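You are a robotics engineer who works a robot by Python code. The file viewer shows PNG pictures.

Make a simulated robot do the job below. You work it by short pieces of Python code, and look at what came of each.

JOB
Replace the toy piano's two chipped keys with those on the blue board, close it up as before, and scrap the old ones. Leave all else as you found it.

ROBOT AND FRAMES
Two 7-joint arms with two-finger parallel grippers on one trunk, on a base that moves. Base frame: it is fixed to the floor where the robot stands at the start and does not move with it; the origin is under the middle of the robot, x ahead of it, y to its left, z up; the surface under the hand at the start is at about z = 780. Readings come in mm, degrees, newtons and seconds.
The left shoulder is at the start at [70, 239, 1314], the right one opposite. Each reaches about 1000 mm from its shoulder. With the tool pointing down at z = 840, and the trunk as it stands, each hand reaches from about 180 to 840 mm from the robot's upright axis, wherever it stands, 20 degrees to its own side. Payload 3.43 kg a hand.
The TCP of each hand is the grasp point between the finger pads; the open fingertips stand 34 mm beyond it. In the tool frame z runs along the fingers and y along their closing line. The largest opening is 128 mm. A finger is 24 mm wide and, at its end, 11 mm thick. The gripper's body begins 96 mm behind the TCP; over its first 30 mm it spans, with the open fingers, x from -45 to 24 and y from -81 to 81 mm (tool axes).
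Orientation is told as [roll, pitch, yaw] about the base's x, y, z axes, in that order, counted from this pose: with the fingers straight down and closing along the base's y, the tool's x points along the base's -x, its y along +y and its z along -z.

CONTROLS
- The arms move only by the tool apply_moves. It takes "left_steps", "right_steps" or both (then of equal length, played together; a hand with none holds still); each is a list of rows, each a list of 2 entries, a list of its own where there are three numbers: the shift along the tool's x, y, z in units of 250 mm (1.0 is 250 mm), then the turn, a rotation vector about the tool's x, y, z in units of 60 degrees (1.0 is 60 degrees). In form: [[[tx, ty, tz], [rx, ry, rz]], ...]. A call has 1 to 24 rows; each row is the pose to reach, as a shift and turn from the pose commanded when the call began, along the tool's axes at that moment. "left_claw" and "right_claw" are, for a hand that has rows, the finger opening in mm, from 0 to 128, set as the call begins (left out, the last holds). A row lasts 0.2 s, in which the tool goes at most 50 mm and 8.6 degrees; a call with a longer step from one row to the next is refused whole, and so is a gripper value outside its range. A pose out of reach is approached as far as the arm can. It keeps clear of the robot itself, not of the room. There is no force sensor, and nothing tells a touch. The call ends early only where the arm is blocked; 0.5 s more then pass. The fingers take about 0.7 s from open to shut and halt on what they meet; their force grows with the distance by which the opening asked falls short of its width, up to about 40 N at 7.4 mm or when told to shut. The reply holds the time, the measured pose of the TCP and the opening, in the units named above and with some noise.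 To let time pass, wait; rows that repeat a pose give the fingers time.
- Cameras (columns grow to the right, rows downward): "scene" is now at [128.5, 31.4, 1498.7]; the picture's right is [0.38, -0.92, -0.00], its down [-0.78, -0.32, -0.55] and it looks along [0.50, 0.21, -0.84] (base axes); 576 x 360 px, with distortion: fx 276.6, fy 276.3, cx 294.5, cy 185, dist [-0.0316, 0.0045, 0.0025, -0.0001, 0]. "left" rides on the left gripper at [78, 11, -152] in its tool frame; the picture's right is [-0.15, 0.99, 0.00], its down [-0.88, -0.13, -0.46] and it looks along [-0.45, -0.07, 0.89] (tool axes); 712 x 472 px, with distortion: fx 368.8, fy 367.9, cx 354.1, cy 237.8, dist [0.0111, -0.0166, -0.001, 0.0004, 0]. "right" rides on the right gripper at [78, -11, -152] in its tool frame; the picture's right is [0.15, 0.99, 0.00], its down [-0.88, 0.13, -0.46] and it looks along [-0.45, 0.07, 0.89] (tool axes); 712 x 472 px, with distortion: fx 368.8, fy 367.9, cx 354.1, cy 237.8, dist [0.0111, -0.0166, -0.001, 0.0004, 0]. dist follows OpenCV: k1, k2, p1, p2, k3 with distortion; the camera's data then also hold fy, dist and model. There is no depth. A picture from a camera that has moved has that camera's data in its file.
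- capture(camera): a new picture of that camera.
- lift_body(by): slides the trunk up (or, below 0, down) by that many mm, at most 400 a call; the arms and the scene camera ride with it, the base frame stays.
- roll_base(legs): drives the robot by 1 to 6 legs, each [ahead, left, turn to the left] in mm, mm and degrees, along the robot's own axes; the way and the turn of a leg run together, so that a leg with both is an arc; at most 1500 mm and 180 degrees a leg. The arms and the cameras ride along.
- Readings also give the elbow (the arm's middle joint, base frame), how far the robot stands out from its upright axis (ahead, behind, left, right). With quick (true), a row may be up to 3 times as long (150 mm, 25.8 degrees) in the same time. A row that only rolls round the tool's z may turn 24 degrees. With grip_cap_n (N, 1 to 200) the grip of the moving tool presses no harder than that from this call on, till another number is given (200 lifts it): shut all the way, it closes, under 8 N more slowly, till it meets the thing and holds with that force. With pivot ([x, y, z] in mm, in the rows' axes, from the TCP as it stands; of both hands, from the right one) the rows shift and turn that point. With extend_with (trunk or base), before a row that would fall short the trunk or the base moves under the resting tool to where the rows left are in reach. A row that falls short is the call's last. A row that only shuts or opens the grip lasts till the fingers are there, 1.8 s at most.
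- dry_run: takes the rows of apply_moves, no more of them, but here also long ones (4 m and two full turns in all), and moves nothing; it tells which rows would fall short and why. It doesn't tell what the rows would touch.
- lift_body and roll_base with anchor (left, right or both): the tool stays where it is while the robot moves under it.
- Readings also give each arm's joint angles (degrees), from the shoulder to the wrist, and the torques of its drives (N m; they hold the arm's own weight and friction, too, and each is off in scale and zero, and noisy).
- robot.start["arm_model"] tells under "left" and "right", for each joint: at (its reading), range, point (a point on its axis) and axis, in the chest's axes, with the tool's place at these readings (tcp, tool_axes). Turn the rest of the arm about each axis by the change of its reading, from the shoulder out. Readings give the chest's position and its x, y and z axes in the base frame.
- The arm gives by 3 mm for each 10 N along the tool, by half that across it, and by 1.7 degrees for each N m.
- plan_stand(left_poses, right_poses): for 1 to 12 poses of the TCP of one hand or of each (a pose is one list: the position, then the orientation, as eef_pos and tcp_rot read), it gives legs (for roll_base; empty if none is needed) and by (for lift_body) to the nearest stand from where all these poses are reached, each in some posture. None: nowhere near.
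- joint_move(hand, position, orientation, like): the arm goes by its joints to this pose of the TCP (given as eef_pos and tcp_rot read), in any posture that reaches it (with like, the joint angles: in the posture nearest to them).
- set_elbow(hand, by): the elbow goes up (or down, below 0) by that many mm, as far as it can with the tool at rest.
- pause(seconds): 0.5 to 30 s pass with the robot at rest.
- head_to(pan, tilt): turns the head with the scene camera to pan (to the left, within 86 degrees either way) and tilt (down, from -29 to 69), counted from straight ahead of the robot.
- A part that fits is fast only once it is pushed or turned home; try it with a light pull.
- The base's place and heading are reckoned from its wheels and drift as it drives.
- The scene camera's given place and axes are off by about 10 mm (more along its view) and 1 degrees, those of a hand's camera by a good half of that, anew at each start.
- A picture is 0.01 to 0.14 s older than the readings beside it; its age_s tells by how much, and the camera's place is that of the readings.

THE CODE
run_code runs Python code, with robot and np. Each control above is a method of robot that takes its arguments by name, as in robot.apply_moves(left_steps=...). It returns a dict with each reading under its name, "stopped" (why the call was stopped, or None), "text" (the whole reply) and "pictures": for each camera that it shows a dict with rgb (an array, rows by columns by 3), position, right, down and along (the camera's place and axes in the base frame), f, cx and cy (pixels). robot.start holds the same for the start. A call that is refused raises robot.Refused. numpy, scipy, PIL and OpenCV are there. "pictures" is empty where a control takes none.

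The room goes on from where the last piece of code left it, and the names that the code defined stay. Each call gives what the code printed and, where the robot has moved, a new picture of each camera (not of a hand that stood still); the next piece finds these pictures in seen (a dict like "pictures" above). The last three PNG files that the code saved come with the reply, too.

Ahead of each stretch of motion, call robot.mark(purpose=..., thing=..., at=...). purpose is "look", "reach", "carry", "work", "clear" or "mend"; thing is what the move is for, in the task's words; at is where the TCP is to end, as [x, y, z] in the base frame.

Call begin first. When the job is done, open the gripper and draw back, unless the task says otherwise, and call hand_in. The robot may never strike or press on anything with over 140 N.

Request:
begin()

```text
The code runs in /workdir/runs/start0.
t: 0.0
left_eef_pos: [537.0, 281.2, 1136.4]
left_tcp_rot: [-0.1, 0.1, 0.1]
left_finger_gap: 128.2
left_joint angles: [93.2, 53.1, -84.1, 115.9, -84.7, 96.7, -116.8]
left_joint torques: [23.25, -3.19, 10.71, 3.33, 0.37, 0.06, 0.68]
left_elbow: [353.6, 561.3, 1333.3]
right_eef_pos: [507.7, -118.9, 1105.4]
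right_tcp_rot: [0.0, 0.1, 0.0]
right_finger_gap: 127.9
right_joint angles: [135.2, 12.6, -146.7, 119.2, 124.5, -38.9, 66.2]
right_joint torques: [20.92, -0.46, 3.44, -4.2, 0.06, 0.06, -0.07]
right_elbow: [385.6, -314.1, 1591.7]
trunk travel left (down, up): [-795.0, 145.0]
robot x, y, heading: [1.2, -0.2, -0.1]
stands out: [590.0, 299.0, 637.0, 389.0]
chest position: [5.7, 1.3, 1315.2]
chest axes: [[1.0, 0.0, -0.004], [0.0, 1.0, -0.001], [0.004, 0.001, 1.0]]
head pan, tilt: [22.4, 56.7]
at 0 s; pictures: scene, right, left
```

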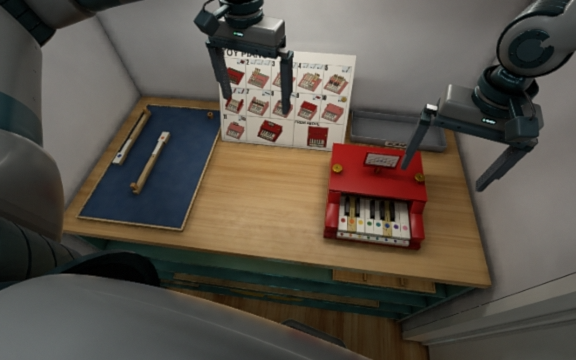

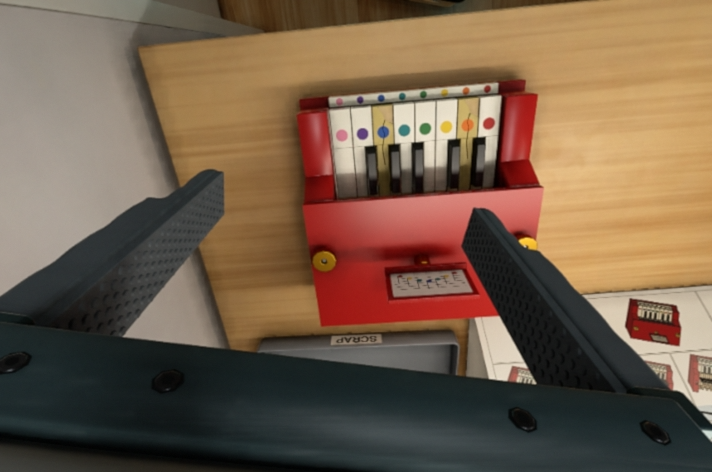

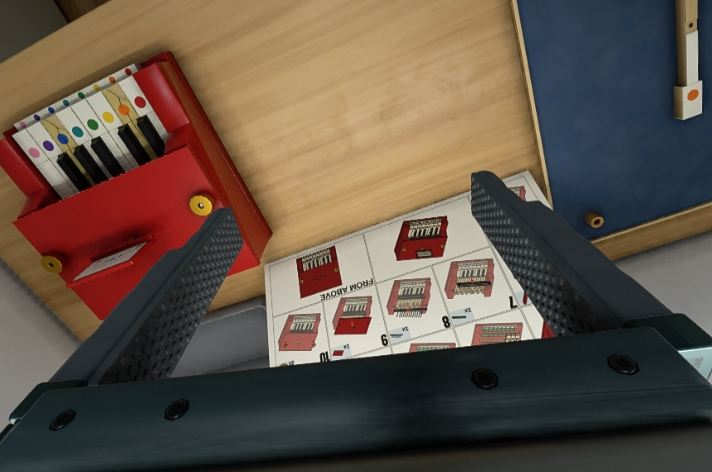

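```python
import numpy as np, cv2
from PIL import Image
print(robot.start.keys())
for k,v in robot.start.items():
    if k not in('pictures','text'): print(k, v)
P=robot.start['pictures']
for c in P:
    print(c,{k:v for k,v in P[c].items() if k!='rgb'})
def save(rgb,name,box=None,s=3):
    im=Image.fromarray(np.array(rgb,dtype=np.uint8))
    if box: im=im.crop(box)
    im=im.resize((int(im.width*s),int(im.height*s)),Image.LANCZOS); im.save(name)
save(P['scene']['rgb'],'a.png',(200,30,380,170),7)
save(P['scene']['rgb'],'b.png',(50,80,480,280),3.5)
save(P['right']['rgb'],'c.png',(270,60,570,370),4)
```

```text
dict_keys(['stopped', 'text', 't', 'left_eef_pos', 'left_tcp_rot', 'left_finger_gap', 'left_joint angles', 'left_joint torques', 'left_elbow', 'right_eef_pos', 'right_tcp_rot', 'right_finger_gap', 'right_joint angles', 'right_joint torques', 'right_elbow', 'trunk travel left (down, up)', 'robot x, y, heading', 'stands out', 'chest position', 'chest axes', 'head pan, tilt', 'pictures', 'arm_model'])
stopped None
t 0.0
left_eef_pos [537.0, 281.2, 1136.4]
left_tcp_rot [-0.1, 0.1, 0.1]
left_finger_gap 128.2
left_joint angles [93.2, 53.1, -84.1, 115.9, -84.7, 96.7, -116.8]
left_joint torques [23.25, -3.19, 10.71, 3.33, 0.37, 0.06, 0.68]
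left_elbow [353.6, 561.3, 1333.3]
right_eef_pos [507.7, -118.9, 1105.4]
right_tcp_rot [0.0, 0.1, 0.0]
right_finger_gap 127.9
right_joint angles [135.2, 12.6, -146.7, 119.2, 124.5, -38.9, 66.2]
right_joint torques [20.92, -0.46, 3.44, -4.2, 0.06, 0.06, -0.07]
right_elbow [385.6, -314.1, 1591.7]
trunk travel left (down, up) [-795.0, 145.0]
robot x, y, heading [1.2, -0.2, -0.1]
stands out [590.0, 299.0, 637.0, 389.0]
chest position [5.7, 1.3, 1315.2]
chest axes [[1.0, 0.0, -0.004], [0.0, 1.0, -0.001], [0.004, 0.001, 1.0]]
head pan, tilt [22.4, 56.7]
arm_model {'left': {'at': [93.16, 53.09, -84.09, 115.87, -84.72, 96.66, -116.75], 'range': [[-66.0, 170.0], [-23.0, 147.0], [-147.0, 147.0], [2.0, 144.0], [-164.0, 164.0], [-115.0, 115.0], [-172.0, 172.0]], 'point': [[64.8, 162.0, 0.8], [64.8, 238.1, 0.9], [141.8, 340.9, 5.5], [347.3, 561.2, 21.3], [424.3, 480.7, 37.2], [526.7, 277.7, 64.3], [527.1, 277.8, 9.3]], 'axis': [[0.0, -1.0, -0.001], [-0.0591, -0.001, 0.9983], [-0.5995, -0.7996, -0.0363], [0.1409, -0.0608, -0.9881], [-0.4473, 0.8865, -0.1184], [0.8924, 0.4512, 0.0064], [-0.0068, -0.0008, 1.0]], 'slides': [False, False, False, False, False, False, False], 'tcp': [528.3, 277.9, -171.7], 'tool_axes': [[-1.0, -0.0012, -0.0068], [-0.0012, 1.0, 0.0008], [0.0068, 0.0008, -1.0]]}, 'right': {'at': [135.16, 12.61, -146.68, 119.18, 124.51, -38.89, 66.19], 'range': [[-66.0, 170.0], [-23.0, 147.0], [-147.0, 147.0], [2.0, 144.0], [-164.0, 164.0], [-115.0, 115.0], [-172.0, 172.0]], 'point': [[64.8, -164.6, 0.5], [64.8, -240.8, 0.4], [152.9, -268.9, 89.6], [380.6, -317.1, 281.5], [438.8, -252.8, 209.8], [498.0, -121.2, 32.1], [498.4, -121.1, -22.9]], 'axis': [[0.0, -1.0, -0.001], [0.7118, 0.0007, -0.7024], [0.6854, -0.2191, 0.6944], [-0.2628, 0.815, 0.5165], [0.2587, 0.5752, -0.776], [0.9149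, -0.4037, 0.0057], [0.0068, 0.0011, -1.0]], 'slides': [False, False, False, False, False, False, False], 'tcp': [499.6, -120.9, -203.9], 'tool_axes': [[-1.0, 0.0, -0.0068], [0.0, 1.0, 0.0011], [0.0068, 0.0011, -1.0]]}}
scene {'position': array([ 128.5,   31.4, 1498.7]), 'right': array([ 3.810e-01, -9.246e-01, -6.000e-04]), 'down': array([-0.7753, -0.3191, -0.545 ]), 'along': array([ 0.5037,  0.2081, -0.8384]), 'f': 276.6, 'cx': 294.5, 'cy': 185.0, 'fy': 276.3, 'dist': array([-0.0316,  0.0045,  0.0025, -0.0001,  0.    ]), 'model': 'radial', 'age_s': 0.083}
right {'position': array([ 430.5, -130.7, 1258.7]), 'right': array([-1.451e-01,  9.894e-01,  7.000e-04]), 'down': array([0.8815, 0.1289, 0.4543]), 'along': array([ 0.4494,  0.0665, -0.8909]), 'f': 368.8, 'cx': 354.1, 'cy': 237.8, 'fy': 367.9, 'dist': array([ 0.0111, -0.0166, -0.001 ,  0.0004,  0.    ]), 'model': 'radial', 'age_s': 0.094}
left {'position': array([ 459.7,  292.2, 1289.9]), 'right': array([ 0.1465,  0.9892, -0.0015]), 'down': array([ 0.8806, -0.1298,  0.4558]), 'along': array([ 0.4507, -0.0681, -0.8901]), 'f': 368.8, 'cx': 354.1, 'cy': 237.8, 'fy': 367.9, 'dist': array([ 0.0111, -0.0166, -0.001 ,  0.0004,  0.    ]), 'model': 'radial', 'age_s': 0.075}
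at 0 s; pictures: a.png, b.png, c.png
```

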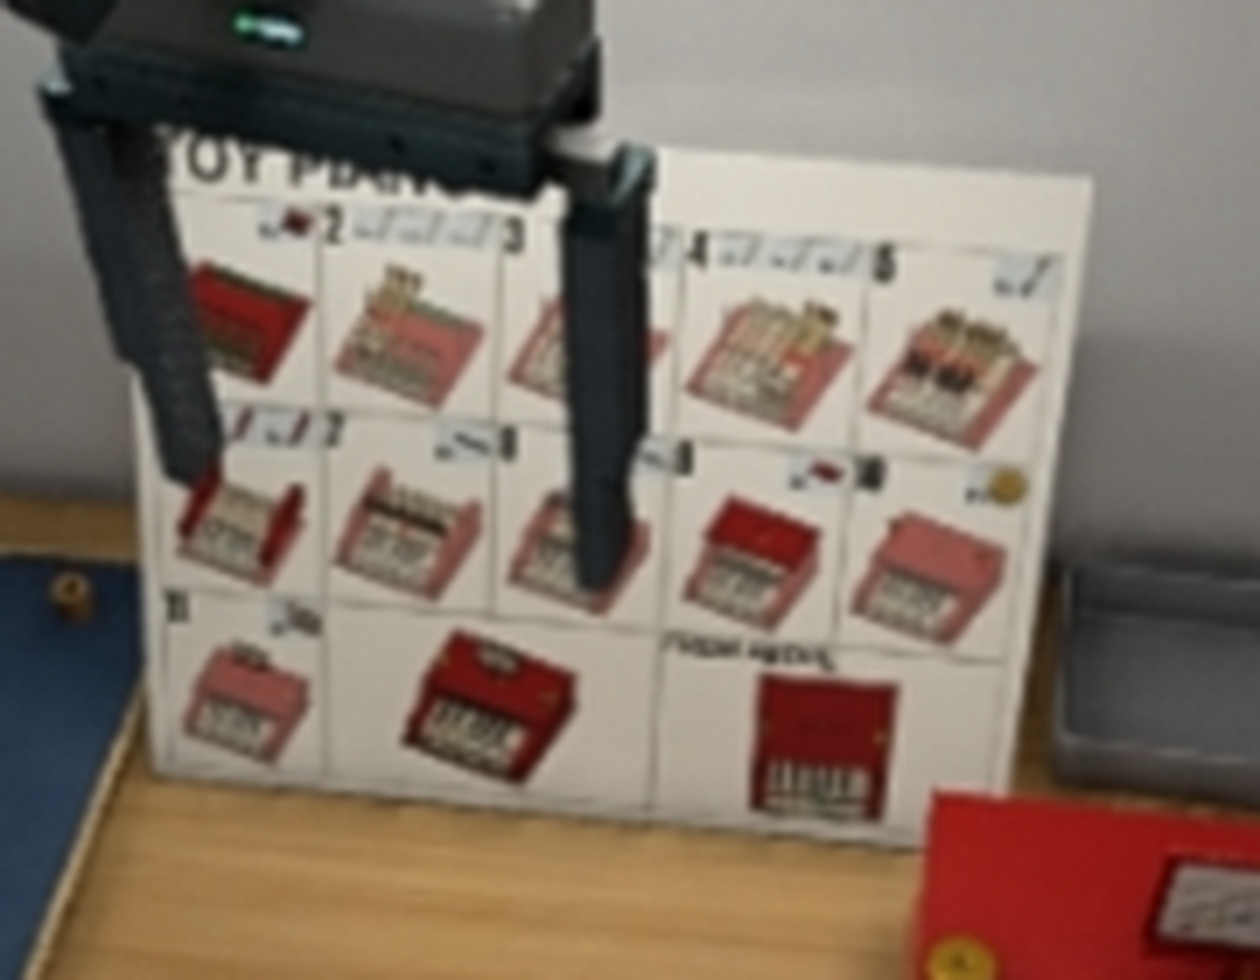

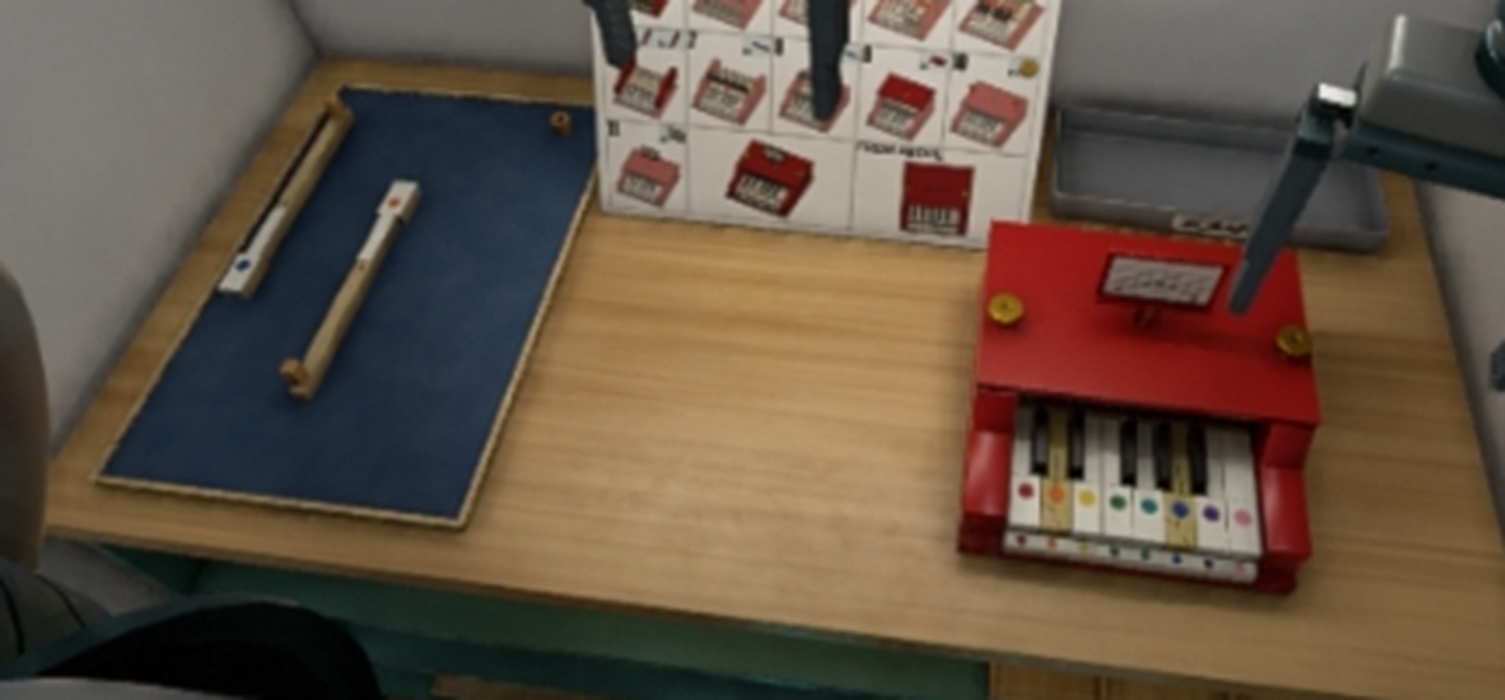

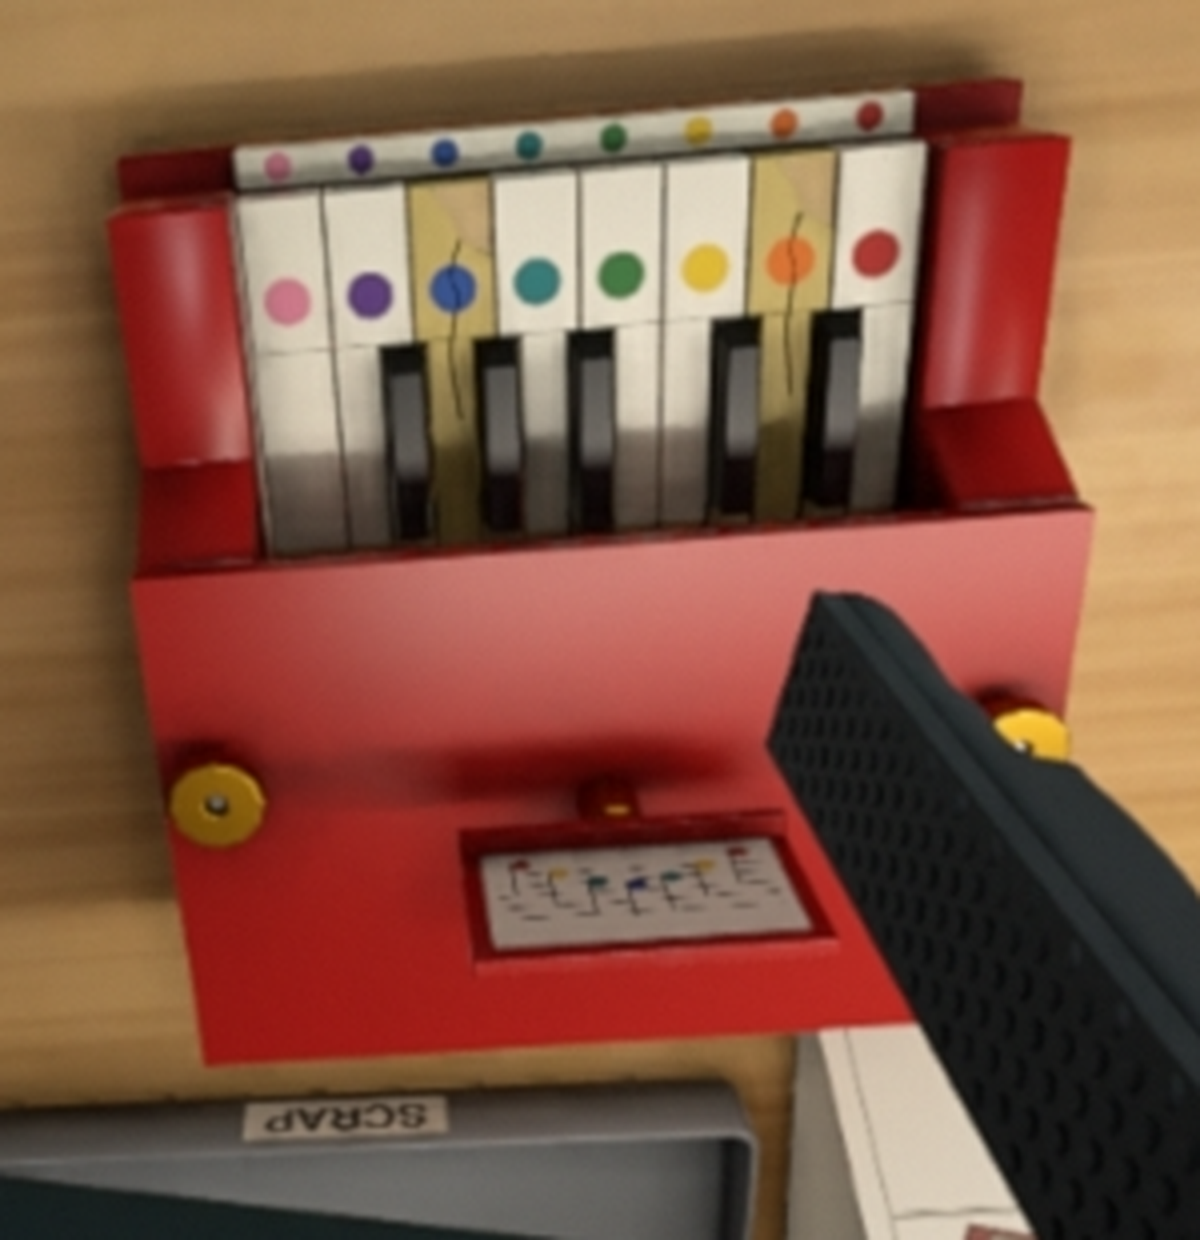

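```python
from scipy.spatial.transform import Rotation as Rot
def K(p): return np.array([[p['f'],0,p['cx']],[0,p['fy'],p['cy']],[0,0,1.]])
def Rc(p):
    M=np.array([p['right'],p['down'],p['along']],float)
    u,s,vt=np.linalg.svd(M); return u@vt
def ray(p,uv):
    n=cv2.undistortPoints(np.array([[uv]],float),K(p),np.array(p['dist'],float))[0,0]
    d=Rc(p).T@np.array([n[0],n[1],1.]); return np.array(p['position'],float),d/np.linalg.norm(d)
def onz(p,uv,z):
    o,d=ray(p,uv); return o+d*(z-o[2])/d[2]
def proj(p,X):
    X=np.atleast_2d(np.array(X,float)); Xc=(X-p['position'])@Rc(p).T
    uv,_=cv2.projectPoints(Xc,np.zeros(3),np.zeros(3),K(p),np.array(p['dist'],float)); return uv[:,0,:].squeeze()
def tri(*obs):
    A=np.zeros((3,3));b=np.zeros(3);rs=[]
    for p,uv in obs:
        o,d=ray(p,uv);M=np.eye(3)-np.outer(d,d);A+=M;b+=M@o;rs.append((o,M))
    X=np.linalg.solve(A,b); return X.round(1),[round(float(np.linalg.norm(M@(X-o))),1) for o,M in rs]
def cap(c,n=4):
    ps=[robot.capture(camera=c)['pictures'][c] for i in range(n)]
    p=dict(ps[-1]); p['rgb']=np.mean([q['rgb'] for q in ps],0).round().astype(np.uint8)
    for k in('position','right','down','along'): p[k]=np.mean([q[k] for q in ps],0)
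    return p
S0=cap('scene',8);L0=cap('left',8);R0=cap('right',8)
save(L0['rgb'][::-1,::-1],'a.png',(150,90,460,310),4.5)
save(L0['rgb'],'b.png',(0,30,300,340),4)
save(S0['rgb'],'c.png',(70,90,240,240),7)
print(tri((L0,(201,205)),(S0,(337.3,168.3)),(R0,(528,246))))
print(tri((L0,(51,264)),(S0,(419.3,177.5)),(R0,(324.3,261))))
```

```text
(array([594.3,  93.2, 889.4]), [1.9, 4.3, 4.0])
(array([ 648.8, -127. ,  886.7]), [3.7, 7.3, 7.2])
at 0 s; pictures: a.png, b.png, c.png
```

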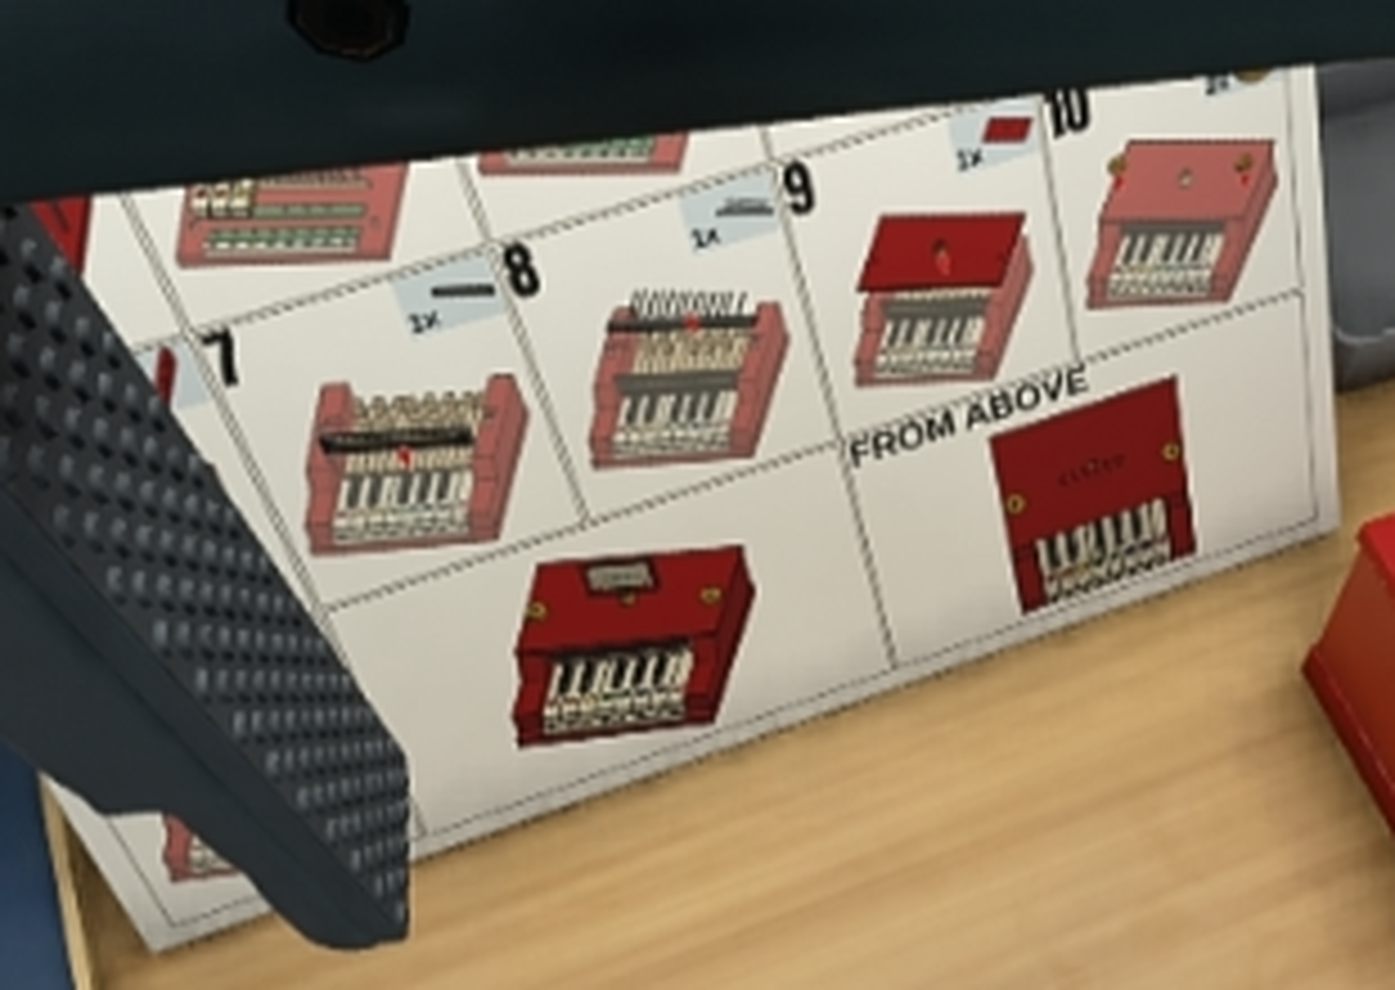

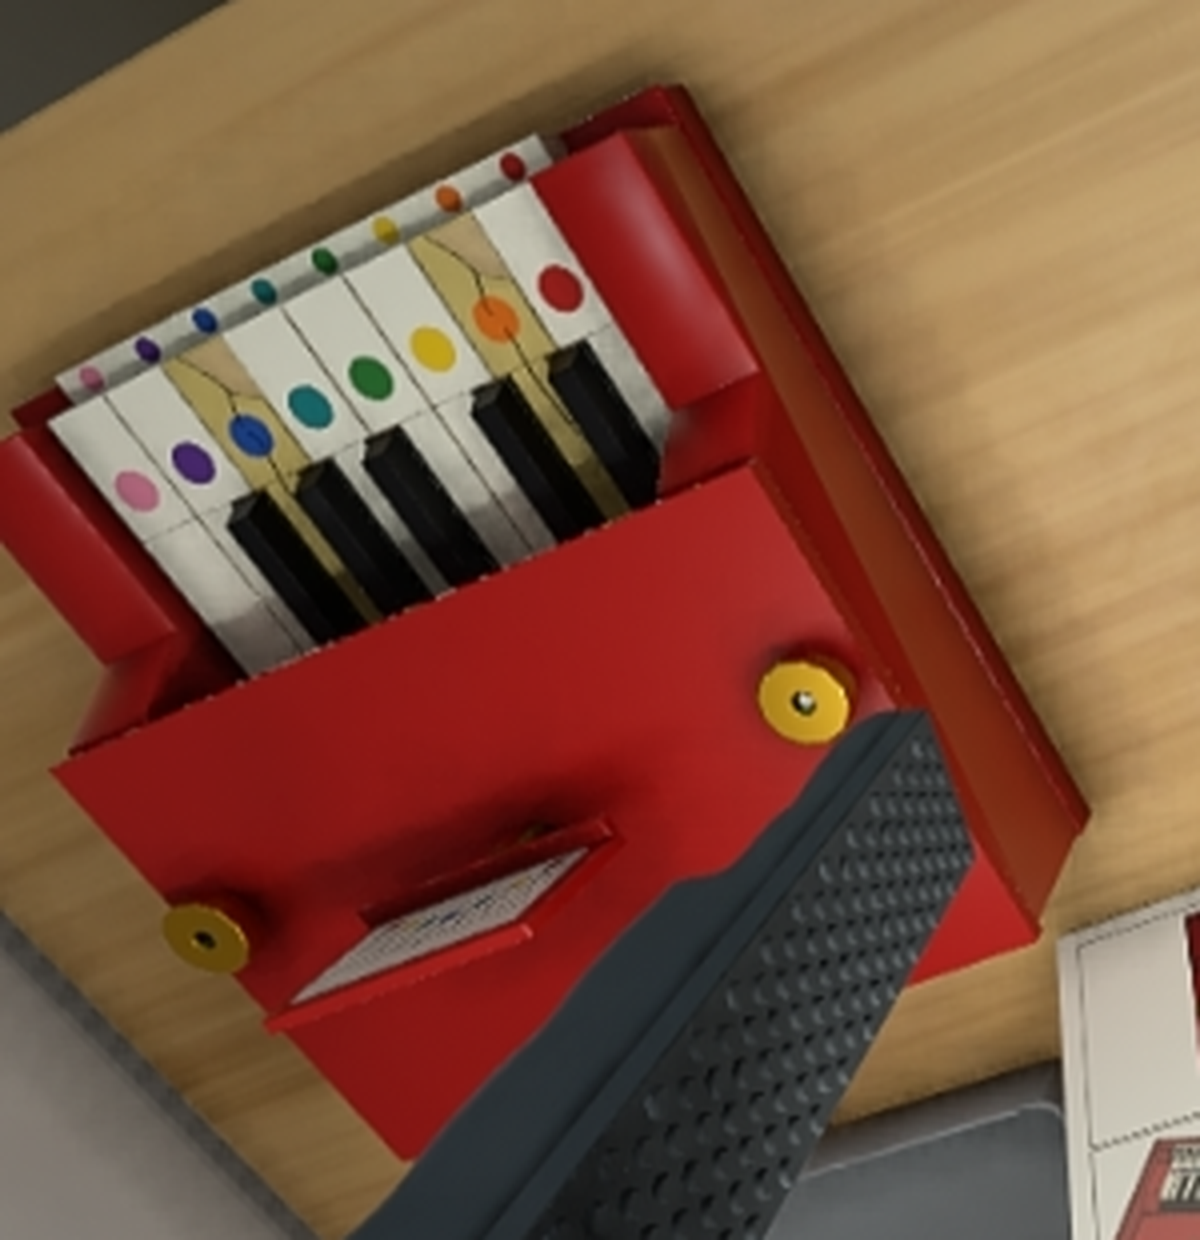

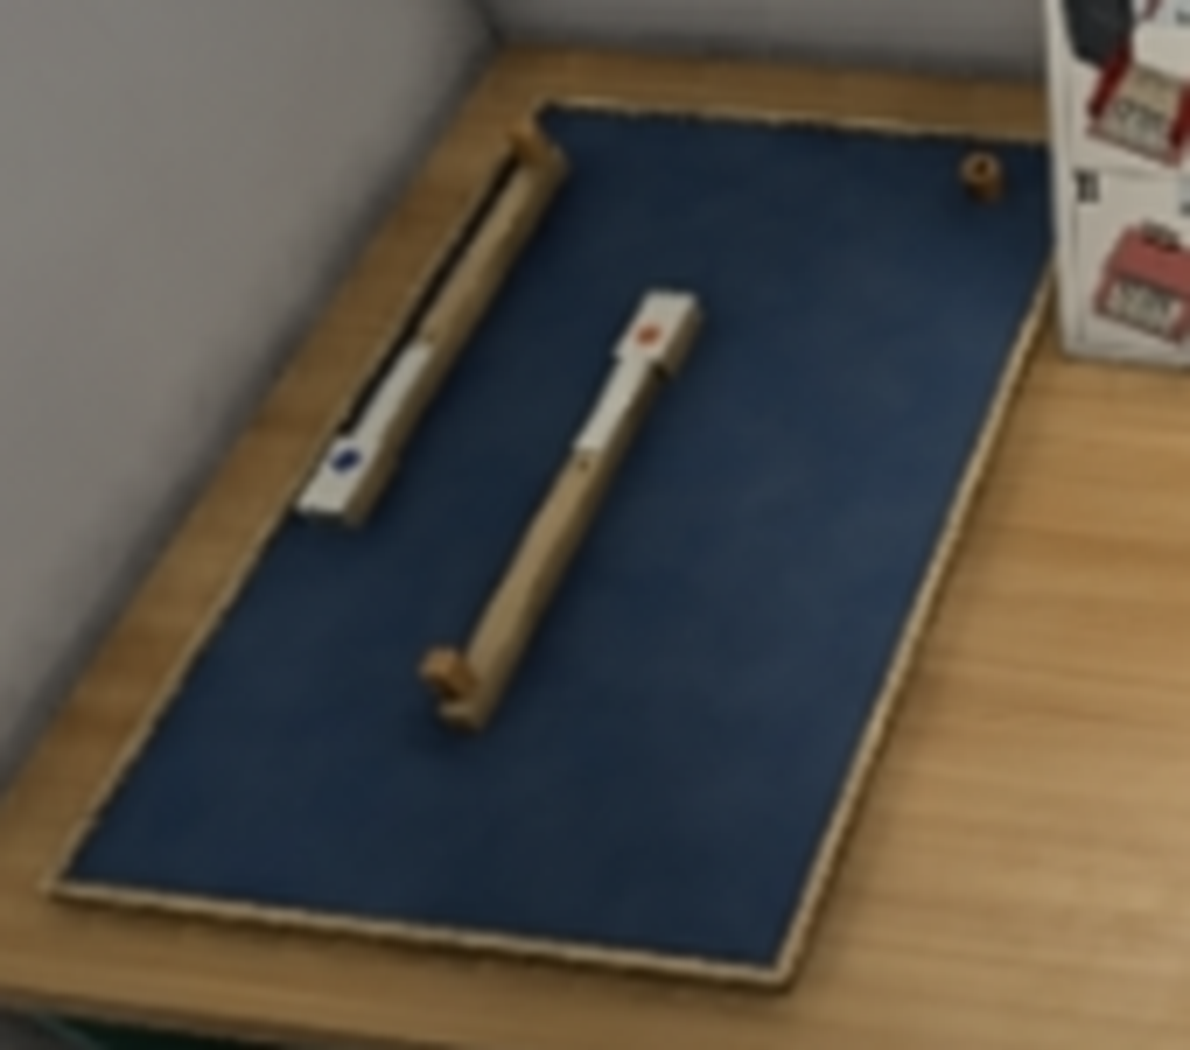

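```python
for n,uv in dict(benchFR=(492,287),benchFL=(62,231),benchBL=(141,97),boardFL=(77,217),boardFR=(182,231),boardBL=(147,104),sheetBL=(221,141),sheetBR=(345,151),trayFL=(351,142),trayFR=(446,151),pianoFL=(324,238),pianoFR=(420,249),socket=(210,117)).items():
    print(n,onz(S0,uv,780).round())
for n,uv in dict(blueF=(117,163),blueB=(148,113),orF=(166,132),orB=(136,192)).items(): print(n,onz(S0,uv,800).round())
print('sheet',onz(L0,(265,265),780).round(),onz(L0,(528,171),780).round())
print('bench corner R',onz(R0,(139,48),780).round(), onz(R0,(600,0),780).round())
print('socket',tri((L0,(597,221)),(S0,(210,114.7))))
print('orange dot',tri((L0,(693,95)),(S0,(162.6,137.7))))
for n,a,b in [('red',(140.5,102),(489,123.5)),('pink',(34.5,152.8),(342,135.3)),('green',(93,124.5),(425.3,128.8))]:
    print(n,tri((L0,a),(R0,b)))
print(tri((L0,(201.2,205.5)),(R0,(526.3,247))),tri((L0,(51.3,264.5)),(R0,(324.3,261))))
```

```text
benchFR [ 467. -371.  780.]
benchFL [164. 764. 780.]
benchBL [716. 935. 780.]
boardFL [215. 758. 780.]
boardFR [298. 444. 780.]
boardBL [691. 885. 780.]
sheetBL [632. 515. 780.]
sheetBR [752. 104. 780.]
trayFL [799.  97. 780.]
trayFR [ 886. -215.  780.]
pianoFL [430.  68. 780.]
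pianoFR [ 499. -183.  780.]
socket [720. 615. 780.]
blueF [410. 767. 800.]
blueB [637. 825. 800.]
orF [582. 702. 800.]
orB [345. 635. 800.]
sheet [746. 104. 780.] [648. 513. 780.]
bench corner R [ 465. -376.  780.] [343. 129. 780.]
socket (array([761.5, 647.2, 744.8]), [3.8, 3.8])
orange dot (array([580.6, 735.6, 759.7]), [0.4, 0.4])
red (array([480.2,  32. , 826.1]), [2.1, 2.1])
pink (array([ 518.3, -131.3,  821.5]), [2.0, 2.0])
green (array([496.5, -37.7, 824.3]), [2.2, 2.2])
(array([596.8,  91.2, 890.7]), [2.6, 2.6]) (array([ 650.8, -132.6,  884.2]), [3.6, 3.6])
at 0 s; pictures: none, as the robot has not moved
```

```python
from scipy.spatial.transform import Slerp
D0=np.diag([-1.,1,-1])
def RPY(r): return Rot.from_euler('xyz',r,degrees=True).as_matrix()@D0
def toRPY(R): return Rot.from_matrix(R@D0).as_euler('xyz',degrees=True)
def Rz(a): return Rot.from_euler('z',a,degrees=True).as_matrix()
def Ry(a): return Rot.from_euler('y',a,degrees=True).as_matrix()
def Rx(a): return Rot.from_euler('x',a,degrees=True).as_matrix()
def read(n=4):
    rs=[robot.capture(camera='scene') for i in range(n)]
    out={}
    for h in('left','right'):
        out[h]=(np.mean([r[h+'_eef_pos'] for r in rs],0),Rot.from_matrix([RPY(r[h+'_tcp_rot']) for r in rs]).mean().as_matrix(),np.mean([r[h+'_finger_gap'] for r in rs]))
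    return out,rs
o,rs=read(8)
print(rs[0].keys())
for r in rs: print(r['left_eef_pos'],r['left_tcp_rot'],r['right_eef_pos'],r['right_tcp_rot'],r['t'])
CMD={h:(o[h][0].copy(),o[h][1].copy()) for h in o}
BA=15.
def B(u,v,z): return Rz(BA)@np.array([u,v,z],float)
def toB(X): return Rz(-BA)@np.array(X,float)
def path(h,wps,step=40,astep=7.5,ease=True,n=None):
    # wps: list of (pos,R); returns list of poses along the polyline
    p0,R0_=CMD[h]; pts=[(p0,R0_)]+[(np.array(p,float),R) for p,R in wps]
    L=[max(np.linalg.norm(b[0]-a[0])/step,np.degrees(Rot.from_matrix(a[1].T@b[1]).magnitude())/astep,1e-6) for a,b in zip(pts,pts[1:])]
    out=[]
    for a,b,l in zip(pts,pts[1:],L):
        m=int(np.ceil(l-1e-6)) or 1; rv=Rot.from_matrix(a[1].T@b[1]).as_rotvec()
        for i in range(1,m+1):
            t=i/m; out.append((a[0]+(b[0]-a[0])*t,a[1]@Rot.from_rotvec(rv*t).as_matrix()))
    return out
def rows(h,poses):
    p0,R0_=CMD[h]
    return [[list(map(float,R0_.T@(p-p0)/250)),list(map(float,np.degrees(Rot.from_matrix(R0_.T@R).as_rotvec())/60))] for p,R in poses]
def dry(h,wps):
    r=robot.dry_run(**{h+'_steps':rows(h,wps)}); print(r['text'])
Rl=Rz(15)@Ry(-45)@D0
cam=B(480,120,1110); pl=cam-Rl@np.array([78,11,-152]); print(pl,toB(pl))
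dry('left',[(pl,Rl)])
print('sheet top', [toB(onz(S0,(355.7,55.5),z)).round() for z in (1000,1040,1080)],toB([749,104,780]))
```

```text
Traceback (most recent call last):
  File "code4", line 15, in <module>
    o,rs=read(8)
         ~~~~^^^
  File "code4", line 13, in read
    out[h]=(np.mean([r[h+'_eef_pos'] for r in rs],0),Rot.from_matrix([RPY(r[h+'_tcp_rot']) for r in rs]).mean().as_matrix(),np.mean([r[h+'_finger_gap'] for r in rs]))
                     ~^^^^^^^^^^^^^^
KeyError: 'left_eef_pos'
at 0 s; pictures: none, as the robot has not moved
```

```python
r=robot.capture(camera='left'); print({k:v for k,v in r.items() if k!='pictures'})
CMD={h:(np.array(robot.start[h+'_eef_pos']),RPY(robot.start[h+'_tcp_rot'])) for h in('left','right')}
BA=15.
def B(u,v,z): return Rz(BA)@np.array([u,v,z],float)
def toB(X): return Rz(-BA)@np.array(X,float)
def path(h,wps,step=40,astep=7.5):
    p0,R0_=CMD[h]; pts=[(p0,R0_)]+[(np.array(p,float),R) for p,R in wps]
    L=[max(np.linalg.norm(b[0]-a[0])/step,np.degrees(Rot.from_matrix(a[1].T@b[1]).magnitude())/astep,1e-3) for a,b in zip(pts,pts[1:])]
    out=[]
    for a,b,l in zip(pts,pts[1:],L):
        m=int(np.ceil(l-1e-6)) or 1; rv=Rot.from_matrix(a[1].T@b[1]).as_rotvec()
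        for i in range(1,m+1):
            t=i/m; out.append((a[0]+(b[0]-a[0])*t,a[1]@Rot.from_rotvec(rv*t).as_matrix()))
    return out
def rows(h,poses):
    p0,R0_=CMD[h]
    return [[list(map(float,R0_.T@(p-p0)/250)),list(map(float,np.degrees(Rot.from_matrix(R0_.T@R).as_rotvec())/60))] for p,R in poses]
def dry(h,wps):
    r=robot.dry_run(**{h+'_steps':rows(h,wps)}); print(r['text'])
Rl=Rz(15)@Ry(-45)@D0
cam=B(480,120,1110); pl=cam-Rl@np.array([78,11,-152]); print(pl,toB(pl))
dry('left',[(pl,Rl)])
print('sheet top', [toB(onz(S0,(355.7,55.5),z)).round() for z in (1000,1040,1080)],toB([749,104,780]))
for i in range(5):
    p=robot.capture(camera='left')['pictures']['left']; print(p['position'],p['along'])
```

```text
{'stopped': None, 'text': 'taken', 'taken': ''}
[ 592.52604214  271.61197815 1057.67409819] [ 642.63455967  109.         1057.67409819]
every row is in reach
sheet top [array([ 961.,  -89., 1000.]), array([ 894.,  -82., 1040.]), array([ 828.,  -75., 1080.])] [750.39562458 -93.39917885 780.        ]
[ 459.7  292.2 1289.9] [ 0.4507 -0.0681 -0.8901]
[ 459.7  292.2 1289.9] [ 0.4507 -0.0681 -0.8901]
[ 459.7  292.2 1289.9] [ 0.4507 -0.0681 -0.8901]
[ 459.7  292.2 1289.9] [ 0.4507 -0.0681 -0.8901]
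[ 459.7  292.2 1289.9] [ 0.4507 -0.0681 -0.8901]
at 0 s; pictures: scene
```

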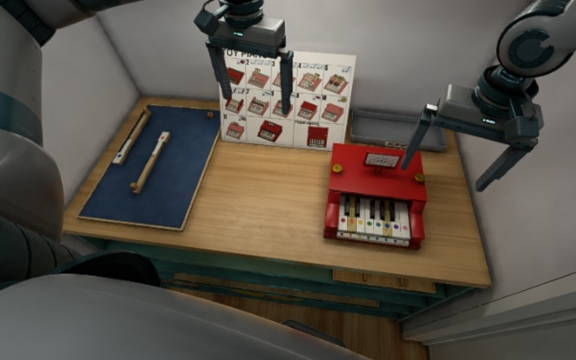

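```python
LAST={}
def go(left=None,right=None,lc=None,rc=None,step=40,astep=7.5,hold=0,quiet=False,**kw):
    seq={}
    if left is not None: seq['left']=path('left',left,step,astep)
    if right is not None: seq['right']=path('right',right,step,astep)
    n=max(len(s) for s in seq.values())
    if len(seq)==2:
        for h in seq:
            s=seq[h]
            if len(s)<n: seq[h]=s+[s[-1]]*(n-len(s))
    for h in seq: seq[h]=seq[h]+[seq[h][-1]]*hold
    n+=hold
    nch=int(np.ceil(n/24)); size=int(np.ceil(n/nch))
    for i in range(0,n,size):
        a=dict(kw)
        for h in seq: a[h+'_steps']=rows(h,seq[h][i:i+size])
        if i==0:
            if lc is not None: a['left_claw']=lc
            if rc is not None: a['right_claw']=rc
        r=robot.apply_moves(**a)
        LAST.clear(); LAST.update(r)
        for h in seq: CMD[h]=seq[h][i:i+size][-1]
        if r['stopped']:
            print('STOPPED',r['text'])
            for h in seq: CMD[h]=(np.array(r[h+'_eef_pos']),RPY(r[h+'_tcp_rot']))
            raise RuntimeError('stopped')
    if not quiet:
        for h in seq:
            p=np.array(r[h+'_eef_pos']);R=RPY(r[h+'_tcp_rot'])
            print(h,'t',r['t'],'B',toB(p).round(1),'rpy',r[h+'_tcp_rot'],'err(B)',toB(p-CMD[h][0]).round(1),'aerr',np.degrees(Rot.from_matrix(R@CMD[h][1].T).as_rotvec()).round(1),'gap',r[h+'_finger_gap'],'q',r[h+'_joint angles'])
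    return r
Rl=Rz(15)@Ry(-42)@D0
cam=B(485,115,1120); pl=cam-Rl@np.array([78,11,-152])
robot.mark(purpose='look',thing="the toy piano's assembly sheet",at=list(pl))
r=go(left=[(pl,Rl)])
print(r['text'])
L1=cap('left',6); S1=cap('scene',6)
save(L1['rgb'][::-1,::-1],'a.png',(100,90,620,472),2.8)
```

```text
left t 2.5 B [ 643.4  101.9 1062.3] rpy [0.1, -41.9, 14.9] err(B) [-1.3 -2.1  3.1] aerr [ 0.   0.1 -0. ] gap 128.2 q [80.3, 50.8, -92.3, 132.6, -142.9, 92.7, -82.6]
t: 2.5
left_eef_pos: [595.1, 265.0, 1062.3]
left_tcp_rot: [0.1, -41.9, 14.9]
left_finger_gap: 128.2
left_joint angles: [80.3, 50.8, -92.3, 132.6, -142.9, 92.7, -82.6]
left_joint torques: [22.57, -1.35, 10.45, 4.86, -0.48, 0.19, 0.69]
left_elbow: [361.9, 551.5, 1264.1]
right_eef_pos: [507.7, -118.9, 1105.1]
right_tcp_rot: [-0.1, 0.1, 0.0]
right_finger_gap: 127.9
right_joint angles: [135.1, 12.6, -146.6, 119.1, 124.5, -39.0, 66.2]
right_joint torques: [21.37, 0.06, 3.55, -4.02, 0.06, 0.06, -0.06]
right_elbow: [385.6, -314.1, 1591.7]
left joints allow a turn about the tool's z of: [120.0, -300.0]
trunk travel left (down, up): [-795.0, 145.0]
robot x, y, heading: [1.2, -0.2, -0.1]
stands out: [645.0, 299.0, 622.0, 389.0]
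chest position: [5.6, 1.1, 1315.2]
chest axes: [[1.0, 0.0, -0.0038], [0.0, 1.0, -0.0009], [0.0038, 0.0009, 1.0]]
head pan, tilt: [22.4, 56.7]
at 2 s; pictures: scene, left, a.png
```

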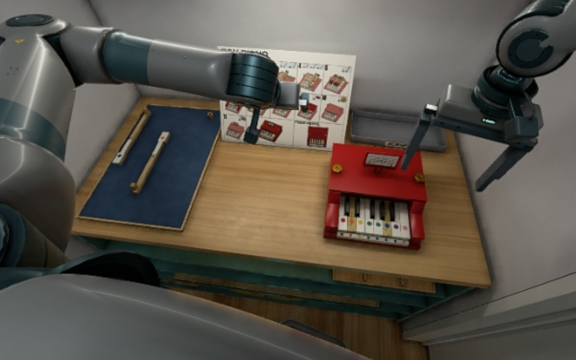

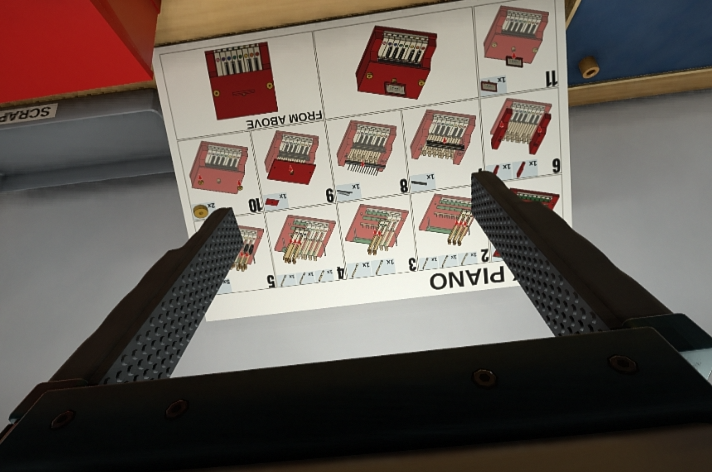

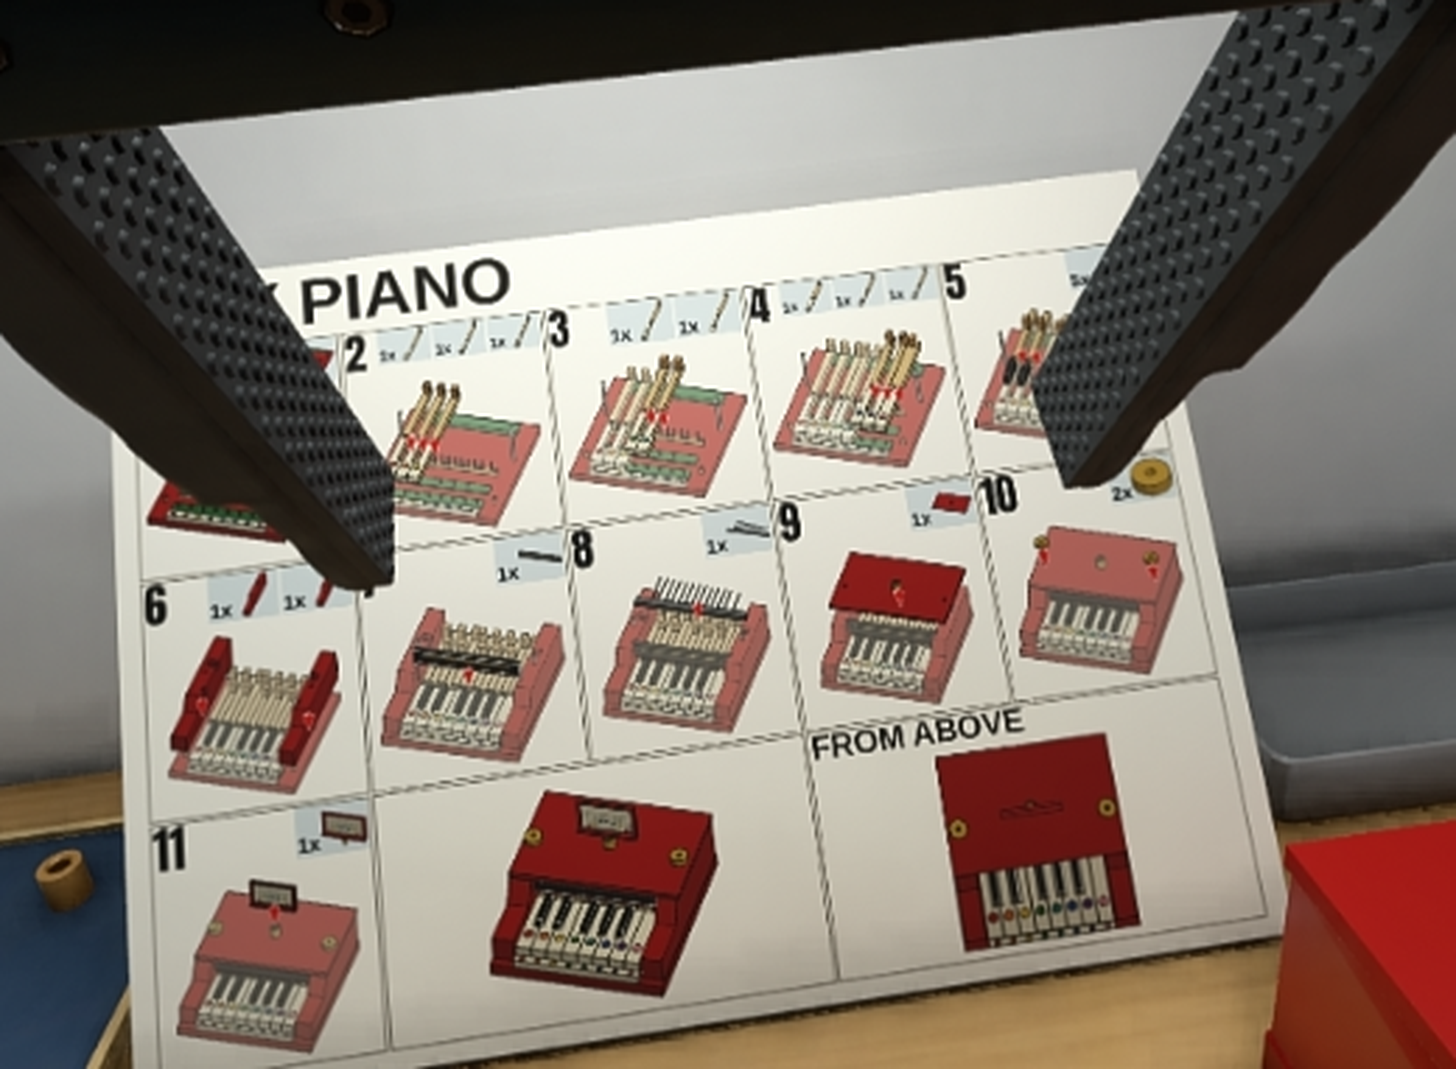

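```python
L1=cap('left',12)
im=L1['rgb'][::-1,::-1]
save(im,'a.png',(230,180,490,290),6)
save(im,'b.png',(145,265,385,385),6.5)
save(im,'c.png',(380,245,540,345),8)
```

```text
at 2 s; pictures: a.png, b.png, c.png
```

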